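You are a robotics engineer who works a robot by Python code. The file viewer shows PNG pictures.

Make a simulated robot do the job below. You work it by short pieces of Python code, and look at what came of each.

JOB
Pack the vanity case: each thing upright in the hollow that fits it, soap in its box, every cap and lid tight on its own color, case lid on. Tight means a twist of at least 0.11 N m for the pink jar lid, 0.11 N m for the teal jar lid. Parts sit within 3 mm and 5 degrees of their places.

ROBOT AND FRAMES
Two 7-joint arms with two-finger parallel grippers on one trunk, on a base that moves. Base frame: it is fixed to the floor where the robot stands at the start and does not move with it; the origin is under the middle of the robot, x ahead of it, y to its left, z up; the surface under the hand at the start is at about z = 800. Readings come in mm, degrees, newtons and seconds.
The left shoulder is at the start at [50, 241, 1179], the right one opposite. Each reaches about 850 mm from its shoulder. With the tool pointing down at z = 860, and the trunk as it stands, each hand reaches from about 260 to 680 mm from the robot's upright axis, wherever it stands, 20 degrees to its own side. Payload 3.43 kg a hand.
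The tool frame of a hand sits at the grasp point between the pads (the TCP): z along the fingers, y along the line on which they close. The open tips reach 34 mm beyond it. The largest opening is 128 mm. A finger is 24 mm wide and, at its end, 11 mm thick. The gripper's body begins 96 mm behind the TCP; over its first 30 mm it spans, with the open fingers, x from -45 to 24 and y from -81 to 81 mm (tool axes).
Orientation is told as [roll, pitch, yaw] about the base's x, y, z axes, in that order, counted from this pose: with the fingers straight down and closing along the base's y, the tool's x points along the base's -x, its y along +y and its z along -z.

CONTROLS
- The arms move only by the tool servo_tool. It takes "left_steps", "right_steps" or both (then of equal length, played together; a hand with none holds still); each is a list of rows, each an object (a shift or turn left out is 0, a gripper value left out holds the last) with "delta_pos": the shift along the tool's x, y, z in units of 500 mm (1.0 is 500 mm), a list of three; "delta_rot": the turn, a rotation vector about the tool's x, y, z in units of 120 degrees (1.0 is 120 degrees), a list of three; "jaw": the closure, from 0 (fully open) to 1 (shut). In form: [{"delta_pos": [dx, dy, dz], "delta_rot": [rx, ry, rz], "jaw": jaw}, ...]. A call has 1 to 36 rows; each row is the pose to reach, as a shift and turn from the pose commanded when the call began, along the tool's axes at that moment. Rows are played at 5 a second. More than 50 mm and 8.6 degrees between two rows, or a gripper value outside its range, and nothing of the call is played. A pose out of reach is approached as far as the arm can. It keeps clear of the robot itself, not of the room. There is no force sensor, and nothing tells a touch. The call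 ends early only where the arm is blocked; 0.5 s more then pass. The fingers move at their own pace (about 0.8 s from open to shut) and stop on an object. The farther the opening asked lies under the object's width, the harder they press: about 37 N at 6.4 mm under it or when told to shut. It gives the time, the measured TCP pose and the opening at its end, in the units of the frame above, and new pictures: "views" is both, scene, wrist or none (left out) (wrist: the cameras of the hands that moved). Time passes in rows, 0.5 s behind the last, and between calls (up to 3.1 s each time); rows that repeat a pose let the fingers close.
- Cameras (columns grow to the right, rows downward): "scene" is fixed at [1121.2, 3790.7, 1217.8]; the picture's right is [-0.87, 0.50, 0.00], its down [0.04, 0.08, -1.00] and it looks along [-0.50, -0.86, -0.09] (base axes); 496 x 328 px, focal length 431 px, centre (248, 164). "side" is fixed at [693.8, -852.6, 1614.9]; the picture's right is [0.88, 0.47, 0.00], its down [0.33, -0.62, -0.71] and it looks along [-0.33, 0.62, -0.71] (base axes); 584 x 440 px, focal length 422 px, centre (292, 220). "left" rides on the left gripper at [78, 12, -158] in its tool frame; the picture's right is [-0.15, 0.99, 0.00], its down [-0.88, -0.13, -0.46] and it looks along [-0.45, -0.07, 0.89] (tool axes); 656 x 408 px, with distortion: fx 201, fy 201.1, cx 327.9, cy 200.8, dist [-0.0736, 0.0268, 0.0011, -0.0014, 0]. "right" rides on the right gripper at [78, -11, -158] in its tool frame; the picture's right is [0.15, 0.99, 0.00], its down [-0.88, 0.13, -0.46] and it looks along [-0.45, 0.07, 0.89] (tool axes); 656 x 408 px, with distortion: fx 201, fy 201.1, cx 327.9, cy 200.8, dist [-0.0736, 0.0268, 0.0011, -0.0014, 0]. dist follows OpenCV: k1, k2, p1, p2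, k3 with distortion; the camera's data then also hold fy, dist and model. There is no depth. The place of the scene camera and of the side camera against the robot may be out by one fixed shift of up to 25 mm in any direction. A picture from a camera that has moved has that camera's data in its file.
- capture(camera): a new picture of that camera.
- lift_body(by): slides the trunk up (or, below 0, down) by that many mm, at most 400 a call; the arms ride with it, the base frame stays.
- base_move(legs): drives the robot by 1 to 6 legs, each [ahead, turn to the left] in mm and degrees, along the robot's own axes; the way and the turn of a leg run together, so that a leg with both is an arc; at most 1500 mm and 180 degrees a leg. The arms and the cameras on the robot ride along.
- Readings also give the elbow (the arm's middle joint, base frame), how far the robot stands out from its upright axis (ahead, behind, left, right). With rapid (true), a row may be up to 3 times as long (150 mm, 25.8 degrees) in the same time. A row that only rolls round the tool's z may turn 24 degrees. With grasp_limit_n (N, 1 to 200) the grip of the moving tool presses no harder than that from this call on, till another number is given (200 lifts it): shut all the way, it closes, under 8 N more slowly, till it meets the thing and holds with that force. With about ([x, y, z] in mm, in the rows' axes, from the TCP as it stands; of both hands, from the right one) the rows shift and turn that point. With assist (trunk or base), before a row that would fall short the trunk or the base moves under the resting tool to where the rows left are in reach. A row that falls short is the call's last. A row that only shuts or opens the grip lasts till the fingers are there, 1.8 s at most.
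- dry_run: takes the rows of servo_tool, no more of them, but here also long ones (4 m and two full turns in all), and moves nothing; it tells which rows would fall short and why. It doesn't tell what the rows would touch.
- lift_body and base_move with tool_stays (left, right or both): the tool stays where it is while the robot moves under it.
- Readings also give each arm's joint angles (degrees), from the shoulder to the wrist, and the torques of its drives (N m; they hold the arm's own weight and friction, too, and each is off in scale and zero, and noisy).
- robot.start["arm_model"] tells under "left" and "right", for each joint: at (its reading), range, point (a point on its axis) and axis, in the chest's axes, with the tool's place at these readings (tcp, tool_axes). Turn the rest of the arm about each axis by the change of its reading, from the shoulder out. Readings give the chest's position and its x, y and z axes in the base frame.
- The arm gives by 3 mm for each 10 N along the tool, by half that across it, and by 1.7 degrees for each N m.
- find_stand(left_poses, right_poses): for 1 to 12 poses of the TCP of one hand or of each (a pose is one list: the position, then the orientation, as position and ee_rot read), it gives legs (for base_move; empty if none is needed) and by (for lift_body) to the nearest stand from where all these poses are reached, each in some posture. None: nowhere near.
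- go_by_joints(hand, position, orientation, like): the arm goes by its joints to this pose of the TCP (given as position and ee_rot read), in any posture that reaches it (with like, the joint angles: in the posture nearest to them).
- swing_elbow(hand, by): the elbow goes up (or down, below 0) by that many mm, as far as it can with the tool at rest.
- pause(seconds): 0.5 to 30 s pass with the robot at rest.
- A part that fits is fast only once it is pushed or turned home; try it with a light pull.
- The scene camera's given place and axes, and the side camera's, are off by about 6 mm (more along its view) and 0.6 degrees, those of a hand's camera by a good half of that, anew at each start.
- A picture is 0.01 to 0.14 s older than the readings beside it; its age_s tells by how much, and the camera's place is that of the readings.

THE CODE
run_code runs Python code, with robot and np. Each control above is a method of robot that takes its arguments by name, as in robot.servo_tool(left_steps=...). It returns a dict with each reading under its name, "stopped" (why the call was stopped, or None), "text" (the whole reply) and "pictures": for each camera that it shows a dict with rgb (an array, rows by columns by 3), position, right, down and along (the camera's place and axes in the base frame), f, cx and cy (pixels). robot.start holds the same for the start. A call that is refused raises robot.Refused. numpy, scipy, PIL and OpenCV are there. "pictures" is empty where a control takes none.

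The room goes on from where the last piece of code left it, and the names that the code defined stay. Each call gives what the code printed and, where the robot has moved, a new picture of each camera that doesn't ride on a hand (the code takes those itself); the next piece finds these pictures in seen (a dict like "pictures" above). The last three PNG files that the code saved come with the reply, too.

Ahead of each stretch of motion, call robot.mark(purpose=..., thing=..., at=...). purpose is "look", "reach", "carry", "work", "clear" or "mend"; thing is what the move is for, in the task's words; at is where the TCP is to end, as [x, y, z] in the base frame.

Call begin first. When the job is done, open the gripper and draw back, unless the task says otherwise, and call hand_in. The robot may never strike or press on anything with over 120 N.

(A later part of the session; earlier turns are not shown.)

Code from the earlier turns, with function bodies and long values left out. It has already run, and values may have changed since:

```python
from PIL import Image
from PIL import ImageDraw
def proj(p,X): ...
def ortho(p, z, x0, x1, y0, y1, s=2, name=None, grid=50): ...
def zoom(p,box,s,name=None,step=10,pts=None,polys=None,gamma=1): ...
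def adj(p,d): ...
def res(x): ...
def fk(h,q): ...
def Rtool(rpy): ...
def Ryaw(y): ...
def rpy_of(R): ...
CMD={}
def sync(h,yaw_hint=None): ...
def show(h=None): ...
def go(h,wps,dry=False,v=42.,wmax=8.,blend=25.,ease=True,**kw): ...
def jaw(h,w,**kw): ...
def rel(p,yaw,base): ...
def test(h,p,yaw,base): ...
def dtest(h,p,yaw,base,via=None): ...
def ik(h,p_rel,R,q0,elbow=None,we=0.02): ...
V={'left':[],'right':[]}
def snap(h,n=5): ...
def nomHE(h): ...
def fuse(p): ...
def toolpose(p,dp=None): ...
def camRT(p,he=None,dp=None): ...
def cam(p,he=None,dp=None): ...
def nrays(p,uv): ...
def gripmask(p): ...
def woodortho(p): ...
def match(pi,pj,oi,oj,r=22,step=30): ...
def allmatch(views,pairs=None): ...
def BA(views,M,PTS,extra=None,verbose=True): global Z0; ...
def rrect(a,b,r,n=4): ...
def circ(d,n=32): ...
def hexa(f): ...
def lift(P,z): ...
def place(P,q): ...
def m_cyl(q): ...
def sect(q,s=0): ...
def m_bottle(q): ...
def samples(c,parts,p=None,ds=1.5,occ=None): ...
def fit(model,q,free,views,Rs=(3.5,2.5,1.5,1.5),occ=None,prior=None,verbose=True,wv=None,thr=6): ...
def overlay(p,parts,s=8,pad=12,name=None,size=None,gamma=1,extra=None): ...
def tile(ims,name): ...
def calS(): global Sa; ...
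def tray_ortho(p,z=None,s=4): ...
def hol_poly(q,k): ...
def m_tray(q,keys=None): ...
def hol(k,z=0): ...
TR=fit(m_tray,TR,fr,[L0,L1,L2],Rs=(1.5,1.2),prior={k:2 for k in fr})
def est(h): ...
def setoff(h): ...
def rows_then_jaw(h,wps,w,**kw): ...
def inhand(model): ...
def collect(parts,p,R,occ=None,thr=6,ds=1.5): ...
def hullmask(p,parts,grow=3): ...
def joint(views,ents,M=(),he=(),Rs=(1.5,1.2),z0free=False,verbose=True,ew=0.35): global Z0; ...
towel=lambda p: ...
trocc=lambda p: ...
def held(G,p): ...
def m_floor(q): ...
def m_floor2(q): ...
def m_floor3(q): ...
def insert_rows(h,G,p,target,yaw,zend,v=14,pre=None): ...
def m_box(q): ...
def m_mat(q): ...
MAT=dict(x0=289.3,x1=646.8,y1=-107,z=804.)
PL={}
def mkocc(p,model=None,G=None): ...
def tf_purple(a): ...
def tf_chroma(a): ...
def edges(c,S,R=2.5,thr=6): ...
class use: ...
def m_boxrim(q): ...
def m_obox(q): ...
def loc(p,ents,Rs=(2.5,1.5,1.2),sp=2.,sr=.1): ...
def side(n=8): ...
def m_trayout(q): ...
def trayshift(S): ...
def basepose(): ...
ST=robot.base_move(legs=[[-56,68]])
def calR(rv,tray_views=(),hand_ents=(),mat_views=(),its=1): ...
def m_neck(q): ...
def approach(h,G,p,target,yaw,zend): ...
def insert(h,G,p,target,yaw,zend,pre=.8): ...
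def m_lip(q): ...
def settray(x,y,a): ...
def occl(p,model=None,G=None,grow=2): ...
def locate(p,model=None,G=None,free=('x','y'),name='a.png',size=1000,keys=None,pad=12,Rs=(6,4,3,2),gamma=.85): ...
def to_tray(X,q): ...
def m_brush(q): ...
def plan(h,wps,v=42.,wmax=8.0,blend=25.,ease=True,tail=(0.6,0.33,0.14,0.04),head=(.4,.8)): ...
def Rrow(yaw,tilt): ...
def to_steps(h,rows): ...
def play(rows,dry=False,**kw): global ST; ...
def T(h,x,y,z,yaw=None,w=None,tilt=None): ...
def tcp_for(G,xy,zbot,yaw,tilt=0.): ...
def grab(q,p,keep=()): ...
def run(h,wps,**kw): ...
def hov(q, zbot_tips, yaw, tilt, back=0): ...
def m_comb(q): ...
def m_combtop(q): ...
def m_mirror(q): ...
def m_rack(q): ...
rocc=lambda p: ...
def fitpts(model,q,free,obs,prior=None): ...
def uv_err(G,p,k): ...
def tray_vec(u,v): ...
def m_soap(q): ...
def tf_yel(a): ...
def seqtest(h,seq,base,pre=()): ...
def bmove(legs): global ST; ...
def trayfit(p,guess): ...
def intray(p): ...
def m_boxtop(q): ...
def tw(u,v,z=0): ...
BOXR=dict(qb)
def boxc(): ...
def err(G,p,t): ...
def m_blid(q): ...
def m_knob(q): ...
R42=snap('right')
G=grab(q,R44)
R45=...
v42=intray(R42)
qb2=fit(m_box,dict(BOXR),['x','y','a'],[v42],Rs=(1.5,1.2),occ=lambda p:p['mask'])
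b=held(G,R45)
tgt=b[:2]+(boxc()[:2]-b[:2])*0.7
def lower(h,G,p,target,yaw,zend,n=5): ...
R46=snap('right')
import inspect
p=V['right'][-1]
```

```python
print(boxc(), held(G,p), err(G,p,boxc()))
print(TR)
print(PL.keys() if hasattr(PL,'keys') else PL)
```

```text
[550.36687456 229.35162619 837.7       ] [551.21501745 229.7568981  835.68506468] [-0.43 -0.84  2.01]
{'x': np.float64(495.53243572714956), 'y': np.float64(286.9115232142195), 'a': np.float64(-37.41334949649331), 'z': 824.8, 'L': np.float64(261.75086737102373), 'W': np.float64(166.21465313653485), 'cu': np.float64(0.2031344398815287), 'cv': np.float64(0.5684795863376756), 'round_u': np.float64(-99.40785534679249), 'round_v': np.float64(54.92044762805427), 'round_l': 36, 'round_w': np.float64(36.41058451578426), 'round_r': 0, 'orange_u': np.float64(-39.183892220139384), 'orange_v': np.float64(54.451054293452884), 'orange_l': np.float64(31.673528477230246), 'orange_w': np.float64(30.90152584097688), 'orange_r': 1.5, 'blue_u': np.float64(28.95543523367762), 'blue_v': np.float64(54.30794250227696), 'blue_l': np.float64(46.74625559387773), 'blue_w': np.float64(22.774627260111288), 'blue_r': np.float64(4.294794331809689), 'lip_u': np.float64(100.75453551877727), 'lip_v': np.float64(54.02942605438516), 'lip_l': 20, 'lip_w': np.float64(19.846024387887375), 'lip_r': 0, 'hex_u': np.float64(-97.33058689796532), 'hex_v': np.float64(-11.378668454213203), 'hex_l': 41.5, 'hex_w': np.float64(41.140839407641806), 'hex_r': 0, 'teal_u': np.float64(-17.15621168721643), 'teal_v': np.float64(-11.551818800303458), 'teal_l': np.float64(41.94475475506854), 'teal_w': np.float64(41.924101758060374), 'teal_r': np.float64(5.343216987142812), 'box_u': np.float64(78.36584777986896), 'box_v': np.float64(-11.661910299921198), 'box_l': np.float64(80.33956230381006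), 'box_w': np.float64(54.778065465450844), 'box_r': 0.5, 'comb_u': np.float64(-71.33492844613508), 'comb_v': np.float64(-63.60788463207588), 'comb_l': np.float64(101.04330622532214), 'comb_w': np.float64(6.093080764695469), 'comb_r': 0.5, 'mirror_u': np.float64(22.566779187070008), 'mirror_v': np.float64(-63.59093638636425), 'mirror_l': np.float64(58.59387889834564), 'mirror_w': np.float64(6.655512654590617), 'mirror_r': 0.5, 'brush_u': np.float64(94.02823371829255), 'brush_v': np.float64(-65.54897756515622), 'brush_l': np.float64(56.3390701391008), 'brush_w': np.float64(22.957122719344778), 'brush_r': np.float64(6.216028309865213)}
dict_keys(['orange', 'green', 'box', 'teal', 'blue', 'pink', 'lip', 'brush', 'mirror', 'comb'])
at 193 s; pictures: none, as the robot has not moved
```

```python
h='right'
robot.mark(purpose='work',thing='soap box lid',at=[550.8,229.6,877.0])
c=CMD[h]; x,y,z=c['p']
rows=np.array([[x-.15,y-.1,z-d,c['yaw'],c['w']] for d in (1.5,3.5,5.5,7.2,8)])
play({h:rows}); show(h)
p=snap(h); locate(p,m_blid,G,free=('x','y'),keys=['box'],pad=50,size=900)
print(err(G,p,boxc()))
```

```text
right pos [550.5, 228.0, 879.4] rot [0.1, -0.1, -37.3] w 11.1 | cmd [549.8 229.8 878.5] -37.3 
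   q [79.9, -0.5, -80.3, 37.5, -104.0, 87.9, -77.1] tau [16.78, -1.64, 4.08, 1.23, 0.32, -0.22, -0.02]
t 194.6 stopped None base [-9.7, -10.5, 28.2] chest [-7.7, -9.7, 1182.3]
{'x': (-0.22, 0.1), 'y': (-0.0, 0.1)} [65]
tray 495.45 285.2 -37.44
loc dp [-0.22  0.12  0.36 -0.01 -0.02 -0.03] sd [0.34 0.25 0.18] n 244 mad 0.06
est [550.17 228.25 879.65] [  0.1   -0.14 -37.29] off [ 0.38 -1.53  1.18 -0.03]
held bottom [550.15 228.37 828.5 ]
[ 0.55 -0.53  9.2 ]
at 195 s; pictures: scene, side, a.png
```

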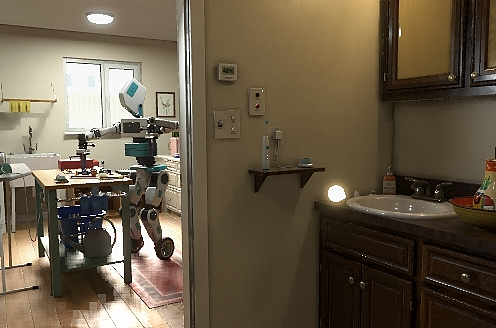

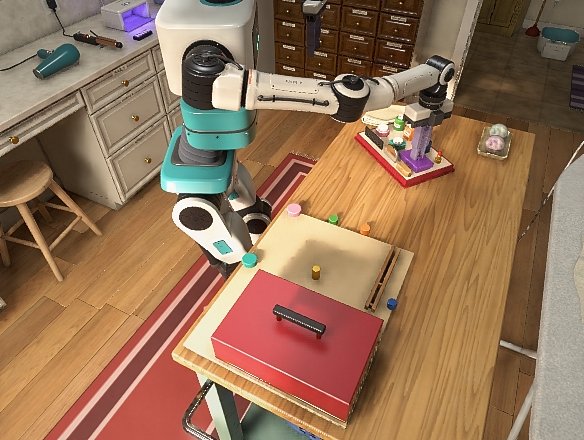

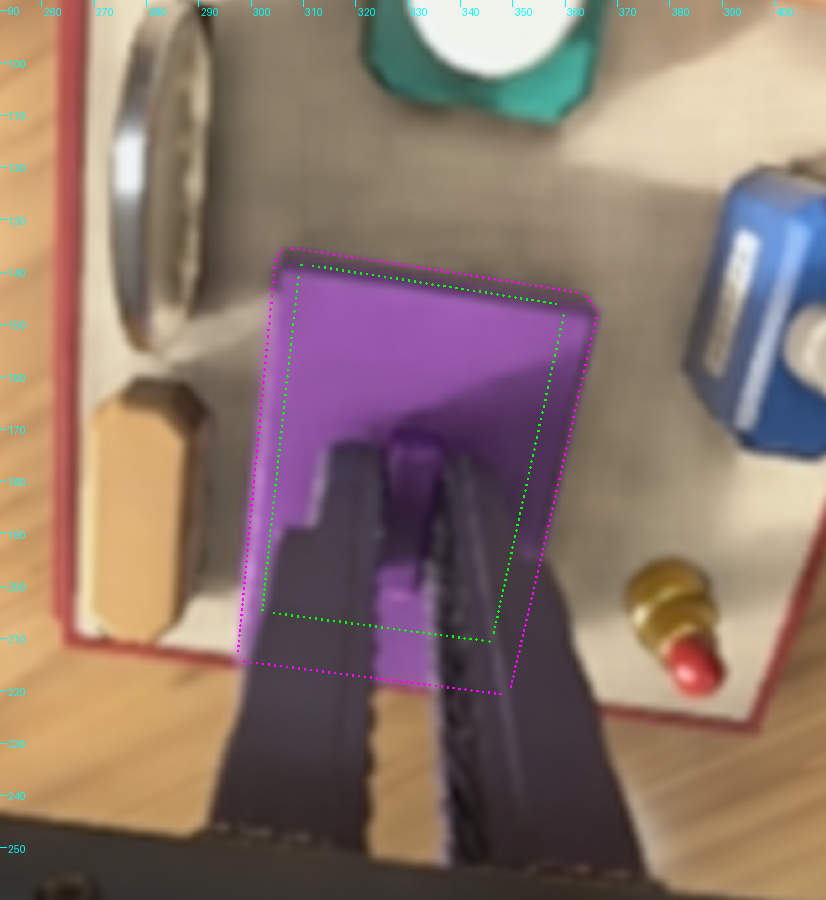

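```python
c=CMD[h]; x,y,z=c['p']
robot.mark(purpose='work',thing='soap box lid',at=[550.2,228.3,876.5])
rows=np.array([[x,y-.5,z-d,c['yaw'],c['w']] for d in (1.5,3.5,5.2,6.)])
play({h:rows}); show(h)
p=snap(h); locate(p,m_blid,G,free=('x','y'),keys=['box'],pad=50,size=700)
print(err(G,p,boxc()))
```

```text
right pos [550.6, 228.6, 878.6] rot [0.3, 0.4, -37.3] w 11.1 | cmd [549.8 229.3 872.5] -37.3 
   q [79.7, 0.0, -80.1, 37.9, -103.9, 87.5, -77.2] tau [11.37, -1.94, 1.64, 0.56, 0.06, 0.14, 0.0]
t 195.6 stopped None base [-9.7, -10.4, 28.2] chest [-8.7, -11.8, 1182.6]
{'x': (-0.23, 0.1), 'y': (-0.01, 0.09)} [65]
tray 494.73 286.46 -37.48
loc dp [-0.19  0.09  0.11 -0.04 -0.06 -0.02] sd [0.36 0.26 0.19] n 243 mad 0.12
est [550.1  228.89 879.07] [  0.31   0.26 -37.32] off [ 0.31 -0.38  6.59 -0.07]
held bottom [549.89 229.38 827.92]
[ 0.01 -0.68  9.78]
at 196 s; pictures: scene, side, a.png
```

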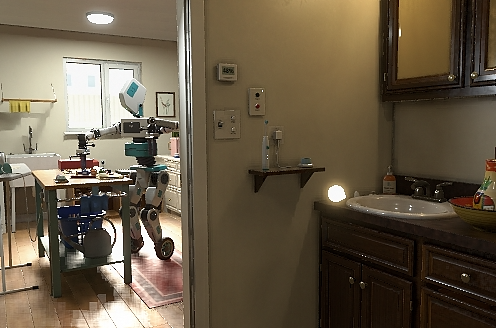

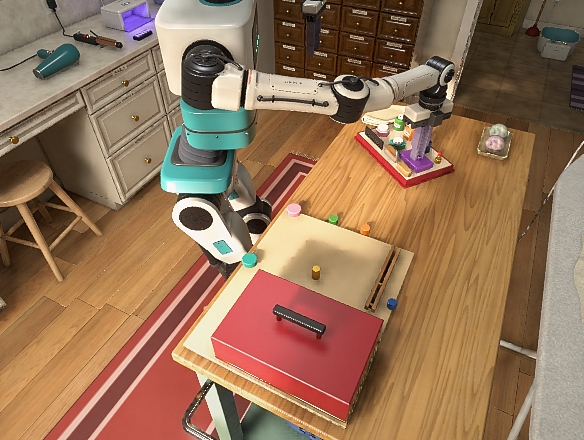

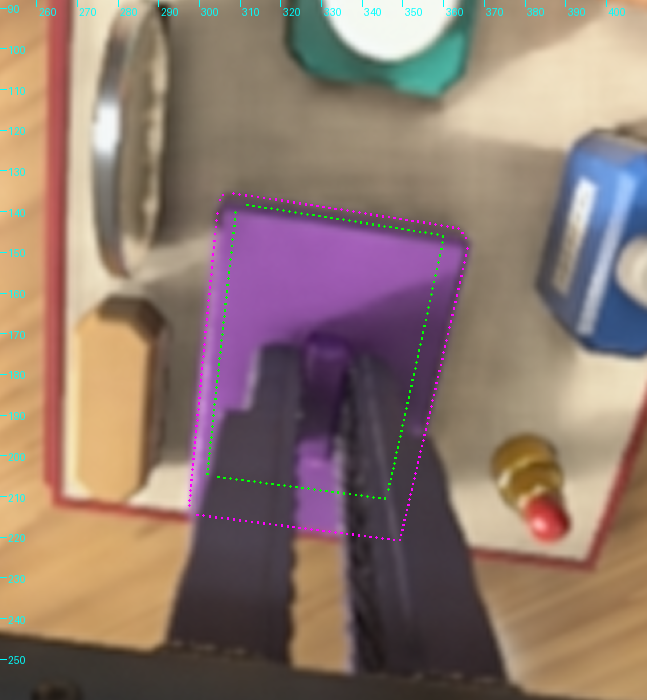

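```python
c=CMD[h]; x,y,z=c['p']
rows=np.array([[x,y,z-d,c['yaw'],c['w']] for d in (2,4,4.5)])
play({h:rows}); show(h)
p=snap(h); locate(p,m_blid,G,free=('x','y','z'),keys=['box'],pad=50,size=700)
print(err(G,p,boxc()))
```

```text
right pos [550.5, 228.8, 878.4] rot [0.4, 0.2, -37.3] w 11.1 | cmd [549.8 229.3 868. ] -37.3 
   q [79.7, -0.3, -80.2, 37.6, -103.9, 87.4, -77.3] tau [8.4, -1.12, 1.34, 0.75, 0.28, -0.18, 0.03]
t 196.5 stopped None base [-9.7, -10.5, 28.2] chest [-9.1, -12.1, 1182.6]
{'x': (-0.53, 0.12), 'y': (-0.17, 0.08), 'z': (-49.44, 0.44)} [67]
tray 494.97 286.39 -37.48
loc dp [-0.21  0.08  0.06 -0.05 -0.07 -0.03] sd [0.35 0.26 0.19] n 254 mad 0.17
est [550.11 229.12 878.88] [  0.36   0.09 -37.31] off [ 0.32 -0.15 10.9  -0.06]
held bottom [549.72 229.6  829.43]
[ 0.52 -0.65  8.27]
at 197 s; pictures: scene, side, a.png
```

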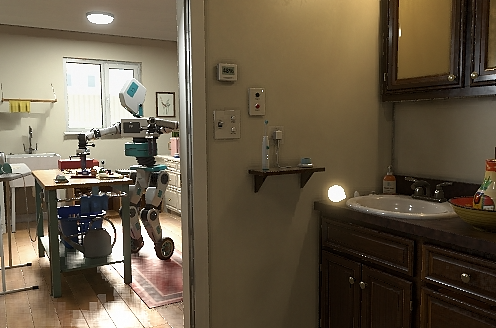

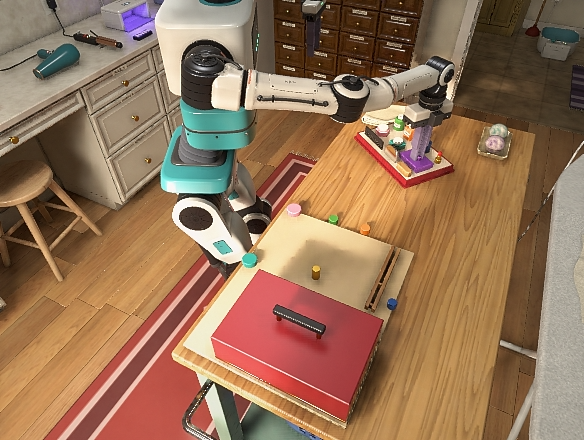

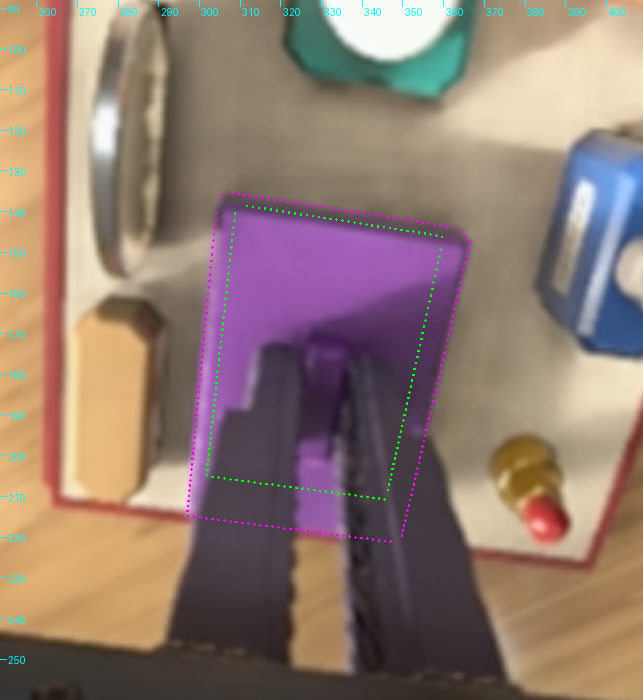

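```python
print(BOXR)
print({k:{kk:(round(float(vv),1) if isinstance(vv,(int,float,np.floating)) else vv) for kk,vv in v[1].items()} if isinstance(v,tuple) else v for k,v in PL.items() if k in('box',)})
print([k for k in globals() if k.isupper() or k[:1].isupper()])
R=V['right']; print(len(R))
ims=[zoom(cam(R[i]),(285,125,385,235),6) for i in (46,48,49)]
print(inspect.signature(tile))
```

```text
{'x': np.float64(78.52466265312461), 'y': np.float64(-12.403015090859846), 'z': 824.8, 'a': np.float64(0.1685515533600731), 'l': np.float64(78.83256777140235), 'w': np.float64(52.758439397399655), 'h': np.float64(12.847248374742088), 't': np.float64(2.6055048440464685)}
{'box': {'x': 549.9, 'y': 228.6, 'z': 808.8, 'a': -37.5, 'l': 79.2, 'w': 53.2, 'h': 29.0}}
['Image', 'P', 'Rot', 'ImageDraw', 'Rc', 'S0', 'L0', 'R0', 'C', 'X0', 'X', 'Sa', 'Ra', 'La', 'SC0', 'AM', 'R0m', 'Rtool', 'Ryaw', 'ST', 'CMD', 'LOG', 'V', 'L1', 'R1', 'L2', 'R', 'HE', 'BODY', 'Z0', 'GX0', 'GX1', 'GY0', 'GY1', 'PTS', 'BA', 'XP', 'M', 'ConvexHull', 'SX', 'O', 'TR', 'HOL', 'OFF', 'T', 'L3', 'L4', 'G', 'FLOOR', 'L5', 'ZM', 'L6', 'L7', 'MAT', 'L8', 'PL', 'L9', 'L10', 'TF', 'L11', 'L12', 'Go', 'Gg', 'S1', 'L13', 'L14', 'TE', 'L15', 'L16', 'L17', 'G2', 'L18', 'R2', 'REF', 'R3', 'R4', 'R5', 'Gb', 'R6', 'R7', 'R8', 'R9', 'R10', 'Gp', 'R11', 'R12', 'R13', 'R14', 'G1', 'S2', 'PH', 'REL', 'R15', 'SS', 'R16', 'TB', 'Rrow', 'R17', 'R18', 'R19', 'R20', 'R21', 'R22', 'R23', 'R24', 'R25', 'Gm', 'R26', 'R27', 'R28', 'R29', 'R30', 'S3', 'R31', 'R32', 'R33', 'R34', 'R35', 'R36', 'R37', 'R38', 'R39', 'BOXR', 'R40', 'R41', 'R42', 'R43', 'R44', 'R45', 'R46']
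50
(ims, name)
at 197 s; pictures: none, as the robot has not moved
```

```python
h='right'
G['z']=-51.15; G['x']=-.2; G['y']=-.05
c=CMD[h]; x,y,z=c['p']; yw=c['yaw']
robot.mark(purpose='clear',thing='soap box lid',at=[434,-284,1000])
play({h:np.array([[x,y,z+5,yw,c['w']],[x,y,z+9.5,yw,c['w']],[x,y,z+9.5,yw,28]])}); show(h)
wps=[(x,y,955,yw,30),(500,20,1000,-75,40),(434,-284,1000,-120,45)]
go(h,wps,dry=True,blend=[35,120])
p=snap(h); locate(p,None,None,keys=['box'],pad=50,size=700)
```

```text
right pos [550.7, 228.2, 878.8] rot [0.0, -0.2, -37.3] w 28.0 | cmd [549.8 229.3 877.5] -37.3 
   q [79.9, -0.3, -80.4, 37.7, -103.9, 87.8, -77.2] tau [15.82, -0.79, 3.77, 1.26, 0.16, -0.08, 0.06]
t 197.6 stopped None base [-9.8, -10.4, 28.2] chest [-8.3, -11.4, 1182.4]
18 rows: every row is in reach
tray 496.61 284.9 -37.52
loc dp [-0.39  0.2   0.41 -0.04 -0.05 -0.03] sd [0.31 0.25 0.19] n 243 mad 0.13
est [549.75 228.6  879.23] [  0.05  -0.23 -37.33] off [-0.05 -0.67  1.75 -0.08]
at 198 s; pictures: scene, side, a.png
```

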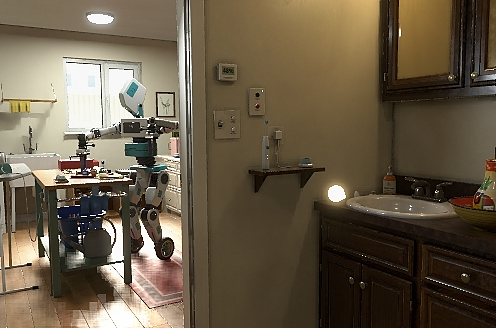

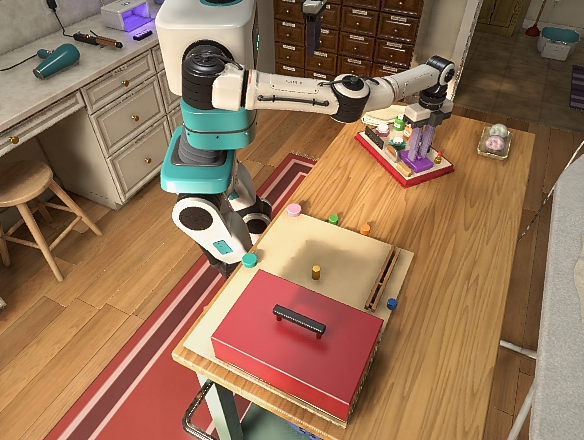

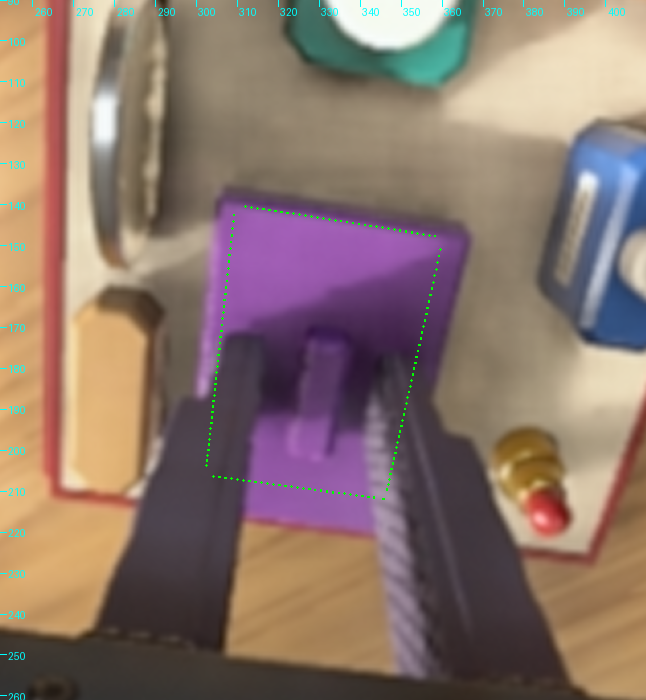

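```python
go(h,wps,blend=[35,120]); show(h)
R51=p=snap(h)
zoom(cam(p),(0,0,656,408),2,name='a.png',step=50)
```

```text
right pos [435.2, -284.9, 1000.2] rot [-0.2, -0.1, -120.1] w 44.6 | cmd [ 434. -284. 1000.] -120.0 
   q [79.2, 107.6, -68.9, 127.8, -80.6, 96.6, -10.5] tau [2.1, 1.08, 5.83, -0.96, 0.01, 0.12, 0.07]
t 201.9 stopped None base [-9.7, -10.4, 28.2] chest [-8.4, -10.2, 1178.2]
at 202 s; pictures: scene, side, a.png
```

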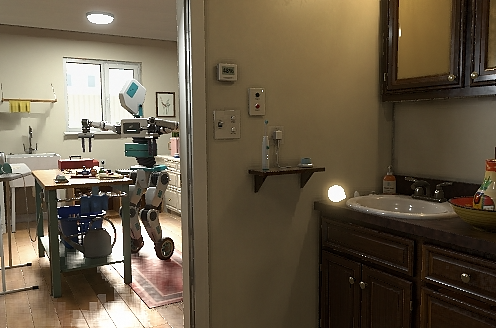

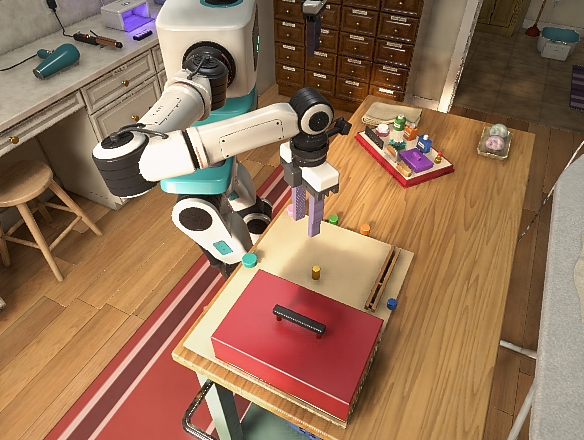

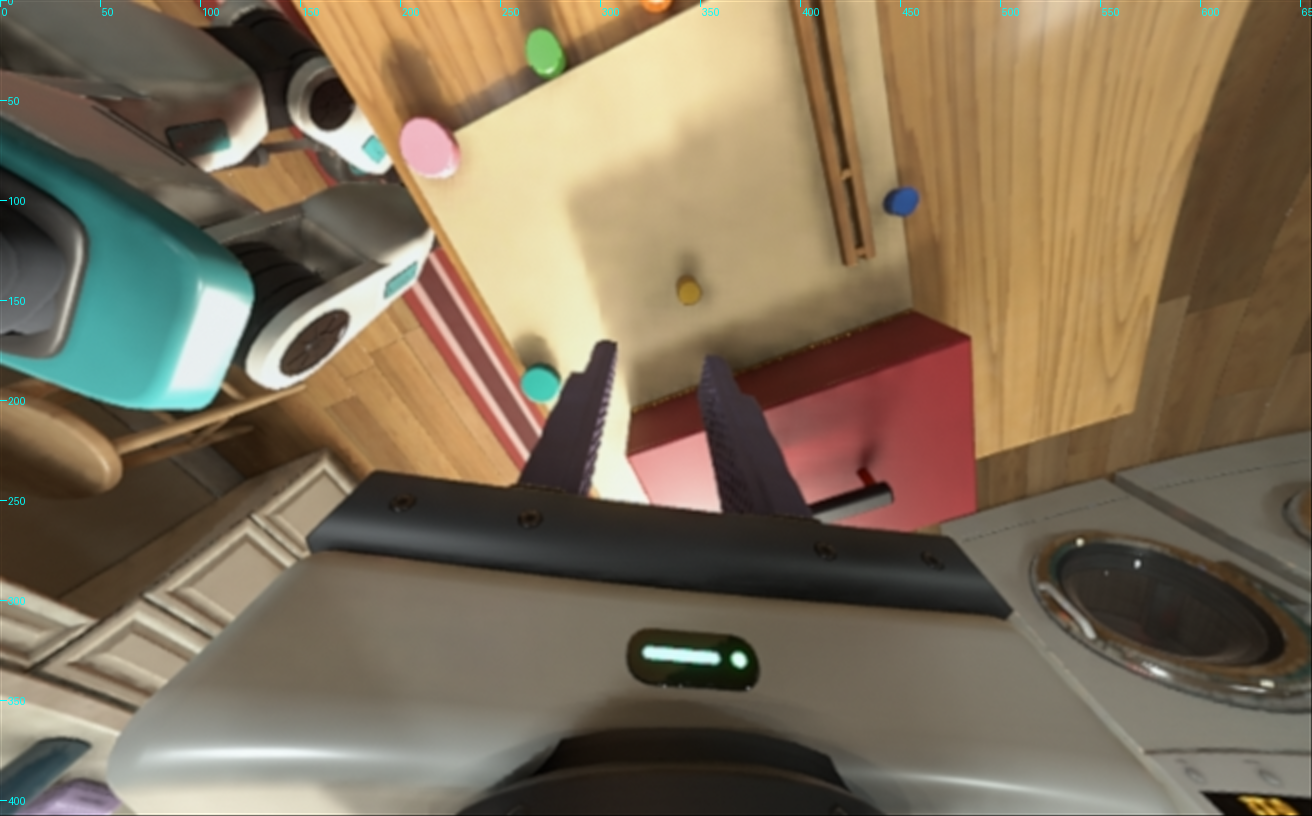

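```python
CAP=dict(blue=dict(x=646,y=-275,z=808,d=20,h=14),lip=dict(x=462,y=-284,z=808,d=18,h=30),orange=dict(x=511,y=-86.5,z=800,d=22,h=14.5),green=dict(x=424.3,y=-93.3,z=800,d=22,h=14),pink=dict(x=317,y=-112.6,z=808,d=39,h=12),teal=dict(x=302.6,y=-318.4,z=808,d=37,h=12))
allv=[('L%d'%i,p) for i,p in enumerate(V['left'])]+[('R%d'%i,p) for i,p in enumerate(V['right'])]
for k,q in CAP.items():
    X=np.array([q['x'],q['y'],q['z']+q['h']]); L=[]
    for n,p in allv:
        c=cam(p); d=X-c['position']
        if d@np.array(c['along'])<0.45*np.linalg.norm(d): continue
        uv=proj(c,X)
        if 15<uv[0]<640 and 10<uv[1]<235: L.append((int(np.linalg.norm(d)),n))
    print(k,sorted(L)[:14])
print(ST['right_elbow'] if 'right_elbow' in ST else [k for k in ST])
```

```text
blue [(233, 'R9'), (235, 'R25'), (237, 'R13'), (269, 'R8'), (275, 'R12'), (276, 'R24'), (324, 'L11'), (336, 'R44'), (351, 'L10'), (351, 'R43'), (358, 'L2'), (391, 'R51'), (457, 'R2'), (606, 'L1')]
lip [(195, 'L11'), (196, 'L15'), (213, 'R44'), (234, 'L10'), (235, 'R43'), (236, 'L14'), (253, 'R25'), (269, 'L7'), (288, 'R24'), (313, 'L6'), (333, 'R51'), (449, 'R0'), (547, 'L1'), (579, 'R1')]
orange [(210, 'L3'), (231, 'R29'), (247, 'L15'), (259, 'R28'), (268, 'L2'), (283, 'L14'), (312, 'L10'), (431, 'R12'), (443, 'R2'), (512, 'L1'), (553, 'L0'), (756, 'R1')]
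green [(274, 'R29'), (286, 'L10'), (296, 'R28'), (297, 'L14'), (369, 'R51'), (428, 'R47'), (428, 'R48'), (428, 'R49'), (428, 'R50'), (433, 'R46'), (435, 'R45'), (472, 'R0'), (487, 'R2'), (501, 'L1')]
pink [(249, 'L11'), (276, 'L10'), (318, 'L6'), (337, 'L14'), (363, 'R28'), (385, 'R51'), (423, 'R0'), (438, 'R27'), (452, 'R26'), (505, 'L1'), (507, 'R36'), (536, 'L0'), (695, 'R1')]
teal [(210, 'L7'), (243, 'R44'), (264, 'R43'), (267, 'L6'), (277, 'R38'), (308, 'L15'), (309, 'R37'), (338, 'L14'), (381, 'R25'), (393, 'R51'), (407, 'R0'), (407, 'R24'), (435, 'R28'), (537, 'R1')]
[229.3, -499.9, 1200.9]
at 202 s; pictures: none, as the robot has not moved
```

```python
D=dict(allv)
CV=dict(blue=['R9','R25','R13','L11','R44','R51'],lip=['L11','L15','R44','L10','R25','R51'],orange=['L3','R29','L15','R28','L2','L14'],green=['R29','L10','R28','L14','R51','R0'],pink=['L11','L10','L6','L14','R28','R51'],teal=['L7','R44','R43','L6','R38','R51'])
def sheet(name):
    W=Image.new('RGB',(6*230,6*200))
    for i,(k,q) in enumerate(CAP.items()):
        for j,n in enumerate(CV[k]):
            im=overlay(D[n],m_cyl(q),size=198,pad=6); ImageDraw.Draw(im).text((100,185),n,fill=(255,255,255)); W.paste(im,(j*230,i*200))
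    W.save(name)
sheet('a.png')
```

```text
at 202 s; pictures: a.png
```

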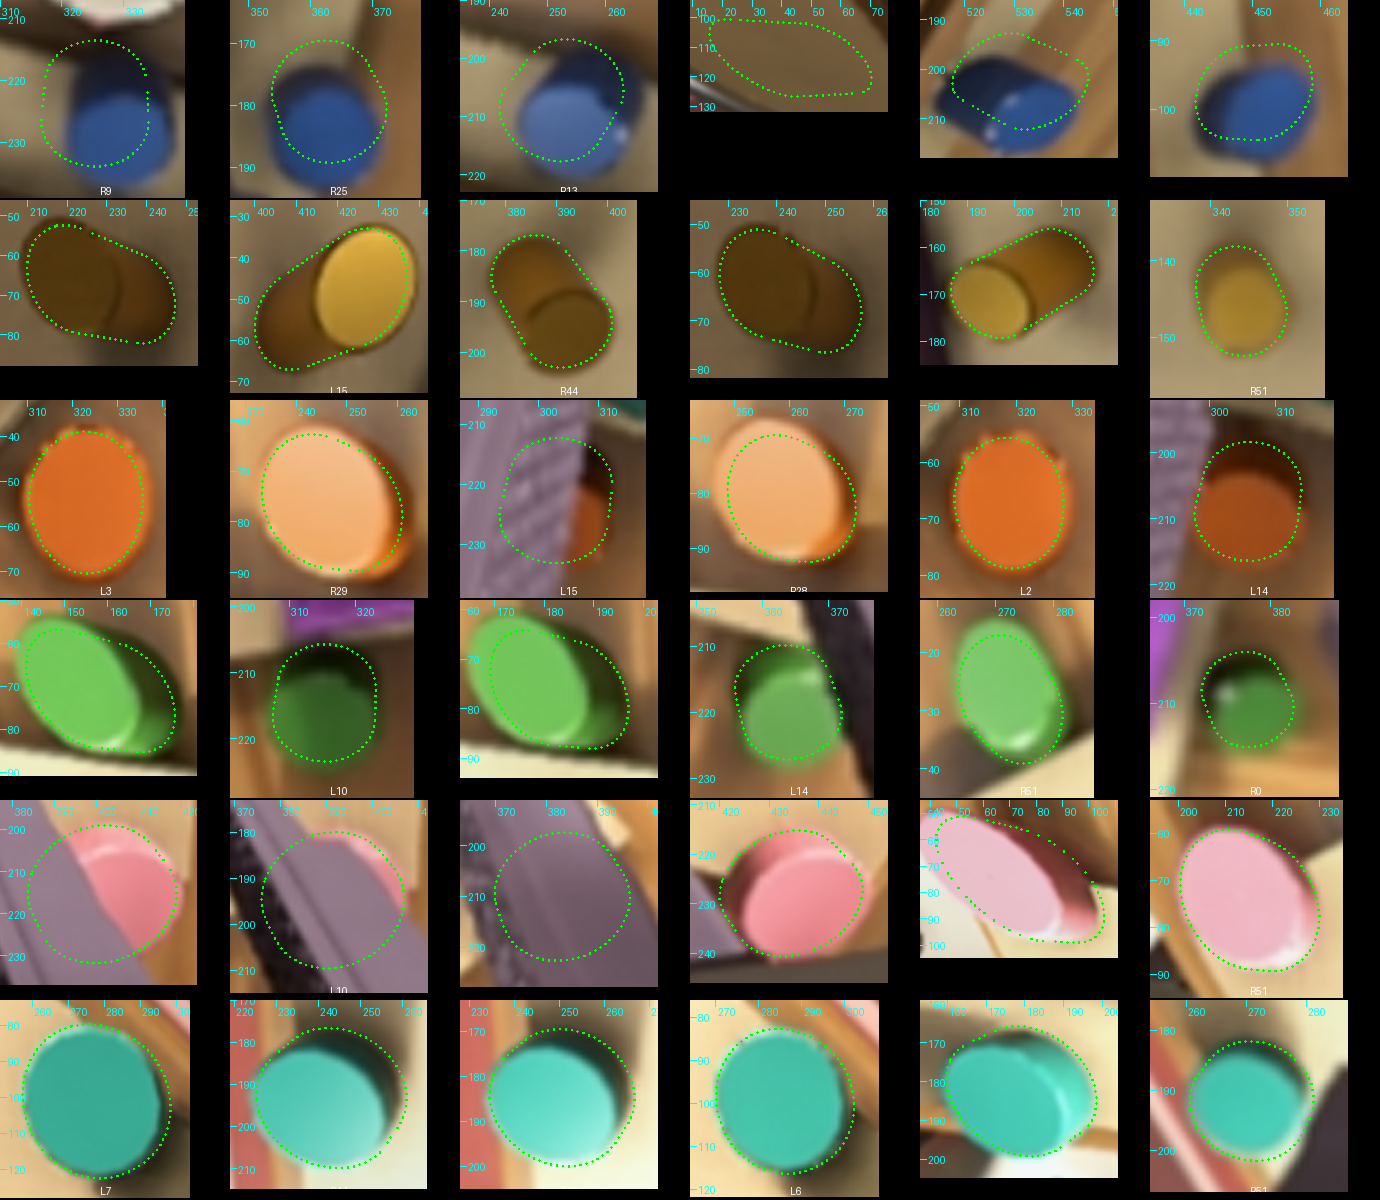

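```python
CV=dict(blue=['R9','R25','R13','R44','R43','R51'],lip=['L11','L15','R44','L10','R25','R43'],orange=['L3','R29','L10','R28','L2','L14'],green=['R29','L10','R28','L14','R51','R0'],pink=['R0','R27','R26','L14','R28','R51'],teal=['L7','R44','R43','L6','R38','R51'])
CAP['blue'].update(x=646,y=-280)
for k,q in CAP.items():
    print(k); CAP[k]=fit(m_cyl,q,['x','y','d','h','z'],[D[n] for n in CV[k]],Rs=(3,2,1.5,1.5),prior=dict(z=1.))
sheet('a.png')
```

```text
blue
{'x': 644.8, 'y': -280.54, 'd': 20.27, 'h': 16.34, 'z': 807.73} n [41, 25, 43, 49, 41, 32] rms 0.83
lip
{'x': 461.82, 'y': -284.32, 'd': 19.22, 'h': 30.9, 'z': 808.05} n [75, 75, 51, 61, 54, 44] rms 0.7
orange
{'x': 510.42, 'y': -86.5, 'd': 24.03, 'h': 11.89, 'z': 801.03} n [65, 46, 42, 48, 24] rms 0.85
green
{'x': 424.53, 'y': -92.59, 'd': 23.94, 'h': 17.21, 'z': 798.34} n [74, 38, 39, 19, 43, 25] rms 0.81
pink
{'x': 315.19, 'y': -112.4, 'd': 39.14, 'h': 14.21, 'z': 808.38} n [43, 59, 53, 19, 92, 62] rms 0.85
teal
{'x': 302.48, 'y': -318.04, 'd': 35.61, 'h': 14.25, 'z': 808.29} n [81, 68, 61, 64, 72, 17] rms 0.89
at 202 s; pictures: a.png
```

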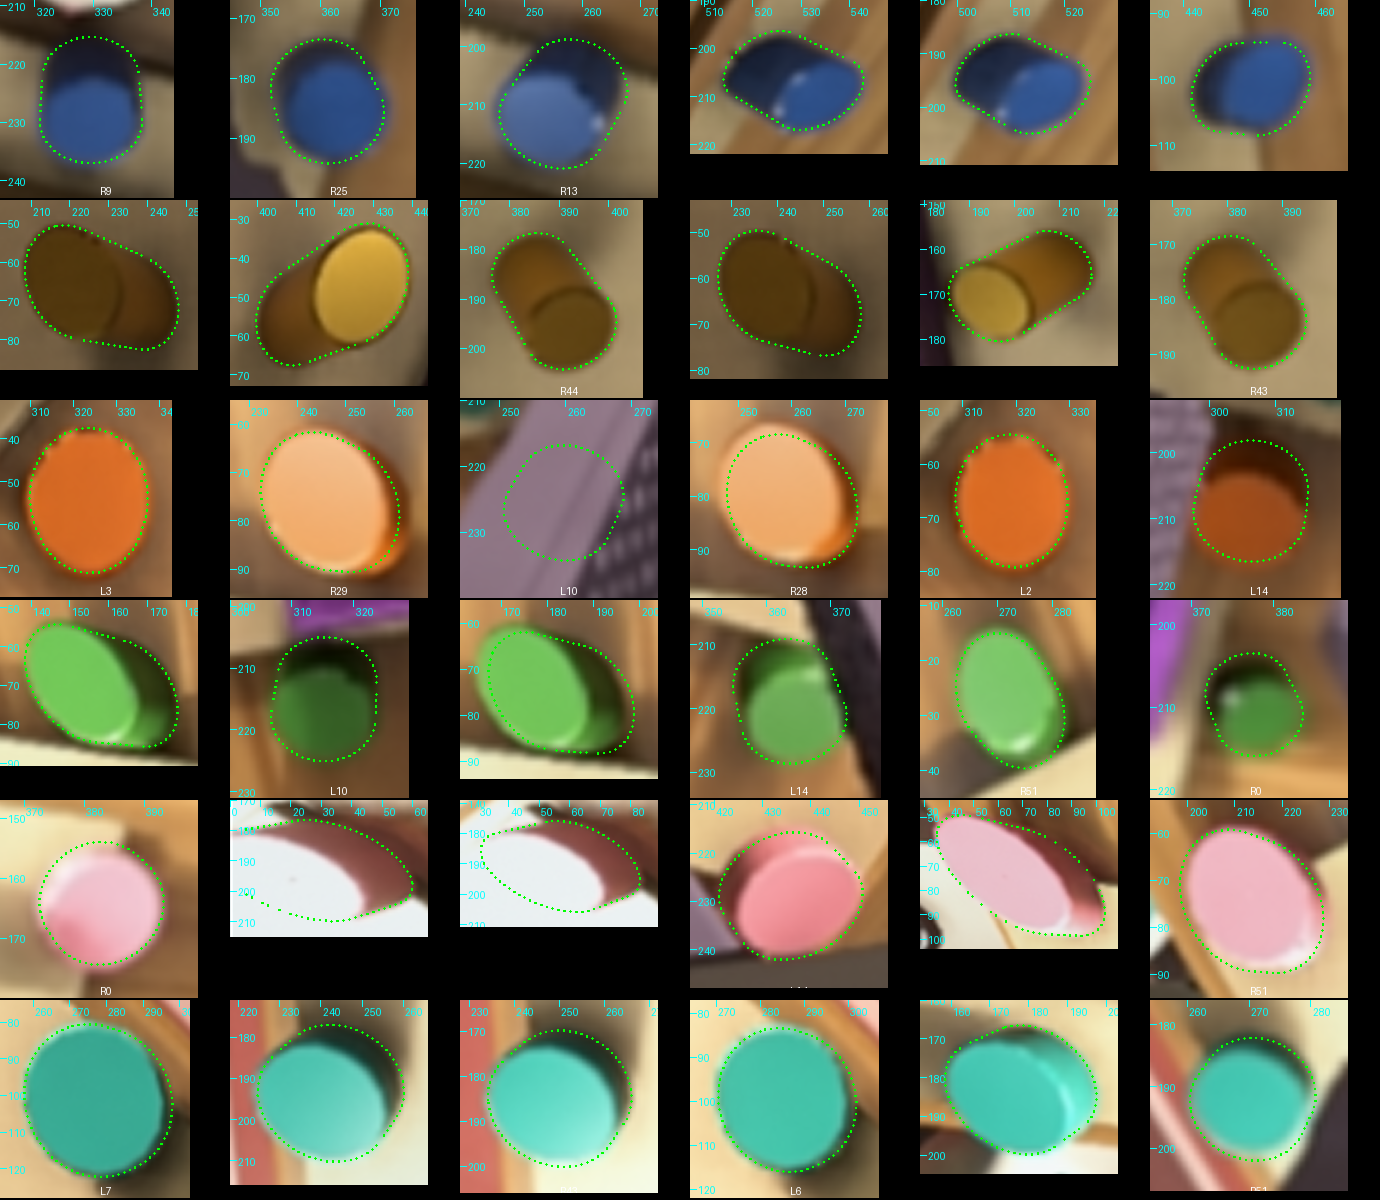

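```python
CAP['orange'].update(z=800,h=15.5,d=23.6); CAP['green'].update(z=800,h=15.8,d=23.8)
settray(495.3,286.0,-37.48)
show('left')
N={k:hol(k) for k in ('round','orange','blue','lip','hex','teal')}; print({k:v.round(1) for k,v in N.items()})
b=(-9.7,-10.4,-30)
def P3(k,z,yaw): q=CAP[k]; return (q['x'],q['y'],z,yaw)
def N3(k,z,yaw): return (N[k][0],N[k][1],z,yaw)
y0=CMD['left']['yaw']-58.2
pre=[]
print(seqtest('left',[P3('orange',900,110),P3('orange',836,110),P3('orange',950,110),N3('orange',950,110),N3('orange',895,110),P3('green',950,110),P3('green',836,110),N3('round',950,110),N3('round',895,110),P3('lip',950,110),P3('lip',850,110),N3('lip',950,110),N3('lip',880,110)],b))
for ys in (370,380,385):
  print(ys,seqtest('left',[P3('pink',930,240),P3('pink',844,240),N3('hex',930,ys),N3('hex',878,ys)],b))
for ye in (50,40,30):
  print(ye,seqtest('left',[N3('hex',930,131),N3('hex',878,ye)],b))
for ys in (360,370,375):
  print(ys,seqtest('left',[P3('teal',930,200),P3('teal',844,200),N3('teal',930,ys),N3('teal',878,ys)],b))
for ye in (40,30,20):
  print(ye,seqtest('left',[N3('teal',930,131),N3('teal',878,ye)],b))
```

```text
left pos [79.0, 494.3, 1002.1] rot [0.1, 0.0, -170.5] w 59.4 | cmd [  77.5  494.4 1000.4] 189.6 
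   q [117.0, 92.0, -104.3, 125.1, -83.3, 100.8, 15.2] tau [5.01, -4.39, 5.31, -0.78, 0.1, -0.03, -0.09]
t 201.9 stopped None base [-9.7, -10.4, 28.2] chest [-8.4, -10.2, 1178.2]
{'round': array([449.8, 390.1, 824.8]), 'orange': array([497.3, 353.1, 824.8]), 'blue': array([551.3, 311.5, 824.8]), 'lip': array([608.1, 267.6, 824.8]), 'hex': array([411.1, 336.2, 824.8]), 'teal': array([474.7, 287.3, 824.8])}
('every row is in reach', None)
370 ('left hand would fall short: row 11, 12, 13, 14, 15, 16, 17, 18 (row 11: joint 3, 7 at its end (1 is at the shoulder); short by 22.0 mm and 2.0 degrees; another posture of', array([ 317., -104.,  846.]))
380 ('left hand would fall short: row 11, 12, 13, 14, 15, 16, 17 (row 11: joint 3, 7 at its end (1 is at the shoulder); short by 22.0 mm and 2.0 degrees; another posture of the', array([ 317., -104.,  846.]))
385 ('left hand would fall short: row 11, 12, 13, 14, 15, 16, 17 (row 11: joint 3, 7 at its end (1 is at the shoulder); short by 22.0 mm and 2.0 degrees; another posture of the', array([ 317., -104.,  846.]))
50 ('every row is in reach', None)
40 ('every row is in reach', None)
30 ('every row is in reach', None)
360 ('left hand would fall short: row 21, 22, 23, 24, 25, 26, 27 (row 21: joint 3, 7 at its end (1 is at the shoulder); short by 9.0 mm and 2.0 degrees; another posture of the ', array([ 360., -115.,  873.]))
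370 ('left hand would fall short: row 21, 22, 23, 24, 25, 26, 27 (row 21: joint 3, 7 at its end (1 is at the shoulder); short by 17.0 mm and 5.0 degrees; another posture of the', array([ 360., -115.,  873.]))
375 ('left hand would fall short: row 21, 22, 23, 24, 25, 26 (row 21: joint 3, 7 at its end (1 is at the shoulder); short by 19.0 mm and 6.0 degrees; another posture of the arm', array([ 360., -115.,  873.]))
40 ('every row is in reach', None)
30 ('every row is in reach', None)
20 ('every row is in reach', None)
at 202 s; pictures: scene, side
```

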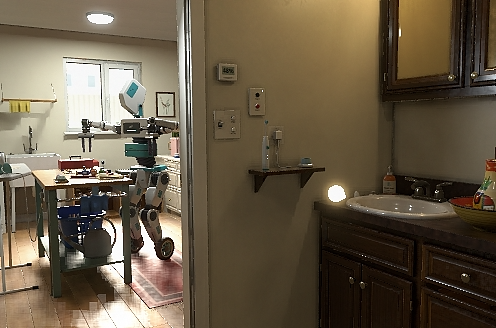

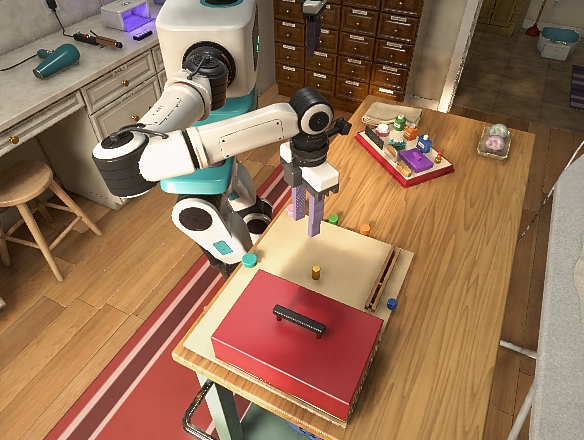

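```python
for ys in (300,310,320):
  print(ys,seqtest('left',[P3('pink',930,190),P3('pink',844,190),P3('pink',930,195),N3('hex',930,ys),N3('hex',878,ys)],b))
for ye in (0,-15,-25):
  print(ye,seqtest('left',[N3('hex',930,131),N3('hex',878,131),N3('hex',877,ye)],b))
for ys in (290,300,310):
  print(ys,seqtest('left',[P3('teal',930,170),P3('teal',844,170),P3('teal',930,175),N3('teal',930,ys),N3('teal',878,ys)],b))
for ye in (-10,-25,-35):
  print(ye,seqtest('left',[N3('teal',930,131),N3('teal',878,131),N3('teal',877,ye)],b))
```

```text
300 ('left hand would fall short: row 19, 20, 21 (row 19: joint 4 at its end (1 is at the shoulder); short by 38.0 mm and 8.0 degrees; another posture of the arm reaches the la', array([365., 118., 930.]))
310 ('left hand would fall short: row 19, 20, 21 (row 19: joint 4 at its end (1 is at the shoulder); short by 38.0 mm and 10.0 degrees; another posture of the arm reaches the l', array([365., 118., 930.]))
320 ('left hand would fall short: row 19, 20, 21, 24, 25, 26 (row 19: joint 4 at its end (1 is at the shoulder); short by 38.0 mm and 10.0 degrees; another posture of the arm r', array([365., 118., 930.]))
0 ('every row is in reach', None)
-15 ('every row is in reach', None)
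-25 ('every row is in reach', None)
290 ('every row is in reach', None)
300 ('every row is in reach', None)
310 ('every row is in reach', None)
-10 ('every row is in reach', None)
-25 ('every row is in reach', None)
-35 ('every row is in reach', None)
at 202 s; pictures: scene, side
```

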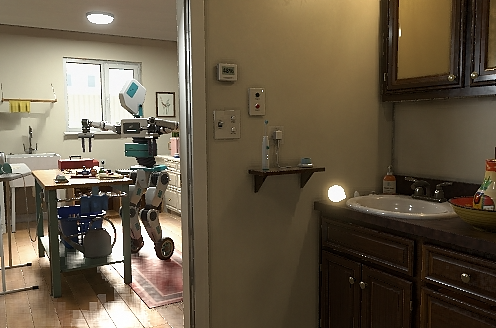

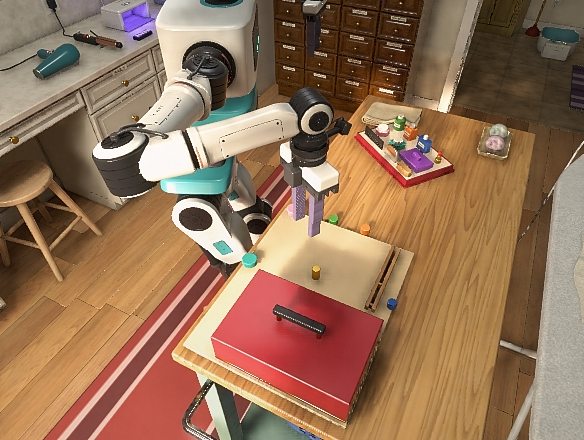

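```python
robot.mark(purpose='reach',thing='orange cap',at=[510.4,-86.5,837])
bmove([[0,-58]]); show()
h='left'; L19=p=snap(h)
zoom(cam(p),(0,0,656,408),2,name='a.png',step=50)
```

```text
None [ -8.4       -10.2       -30.1265206]
left pos [467.7, 180.4, 1001.1] rot [-0.1, 0.1, 131.2] w 59.4 | cmd [ 467.7  180.4 1001.1] 131.2 
   q [116.9, 92.0, -104.2, 125.1, -83.4, 100.7, 15.2] tau [4.3, -4.26, 5.35, -0.83, 0.06, -0.15, 0.0]
right pos [-11.2, -532.0, 1002.7] rot [-0.1, -0.1, -178.4] w 44.6 | cmd [ -11.2 -532.  1002.7] -178.4 
   q [79.2, 107.7, -68.8, 127.8, -80.6, 96.7, -10.6] tau [2.19, 1.01, 5.58, -1.16, 0.02, 0.08, 0.04]
t 205.1 stopped None base [-9.6, -11.1, -30.1] chest [-8.4, -10.2, 1178.2]
at 205 s; pictures: scene, side, a.png
```

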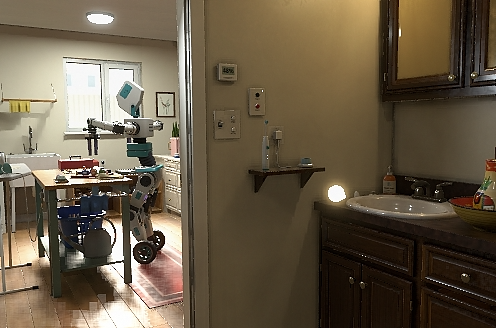

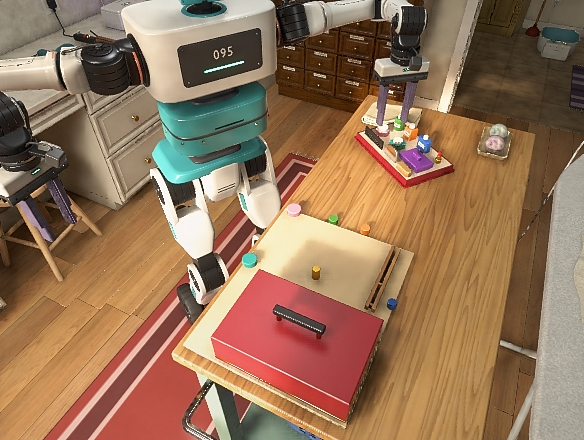

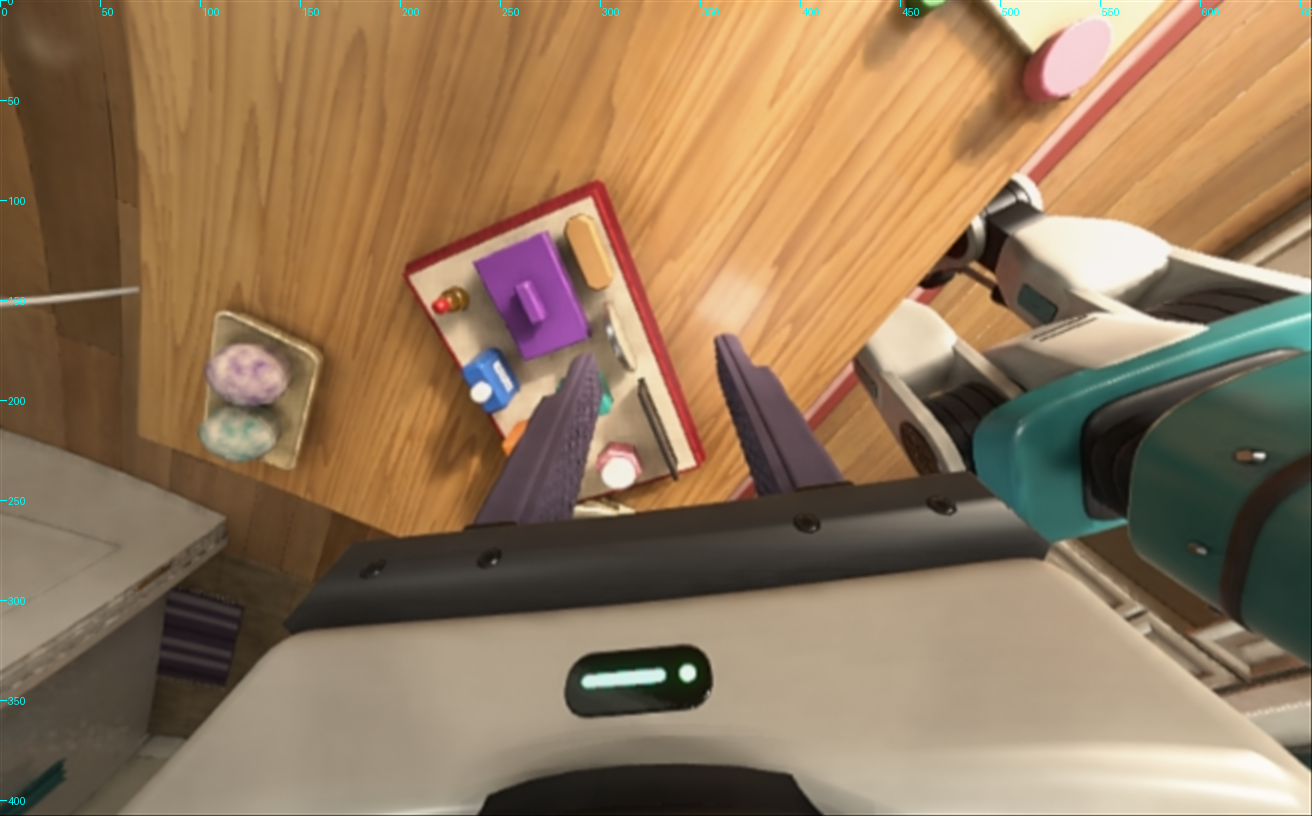

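```python
print(MAT)
ims=[]
for n in ('R51','L14','R29','L10'):
    p=D[n]; c=cam(p); uv=proj(c,np.array([[424,-95,805],[510,-90,805]])); 
    x0,y0=np.maximum(uv.min(0)-35,0); x1,y1=uv.max(0)+35
    ims.append(zoom(c,(int(x0),int(y0),int(x1),int(y1)),650/(x1-x0),polys=[[[x,-107,808] for x in np.linspace(380,560,10)]]))
W=Image.new('RGB',(1320,1100))
for i,im in enumerate(ims): W.paste(im,((i%2)*660,(i//2)*550))
W.save('a.png')
```

```text
{'x0': np.float64(290.0973433796962), 'x1': np.float64(647.7731140755577), 'y1': np.float64(-107.08631500147204), 'z': np.float64(807.4847451571173)}
at 205 s; pictures: a.png
```

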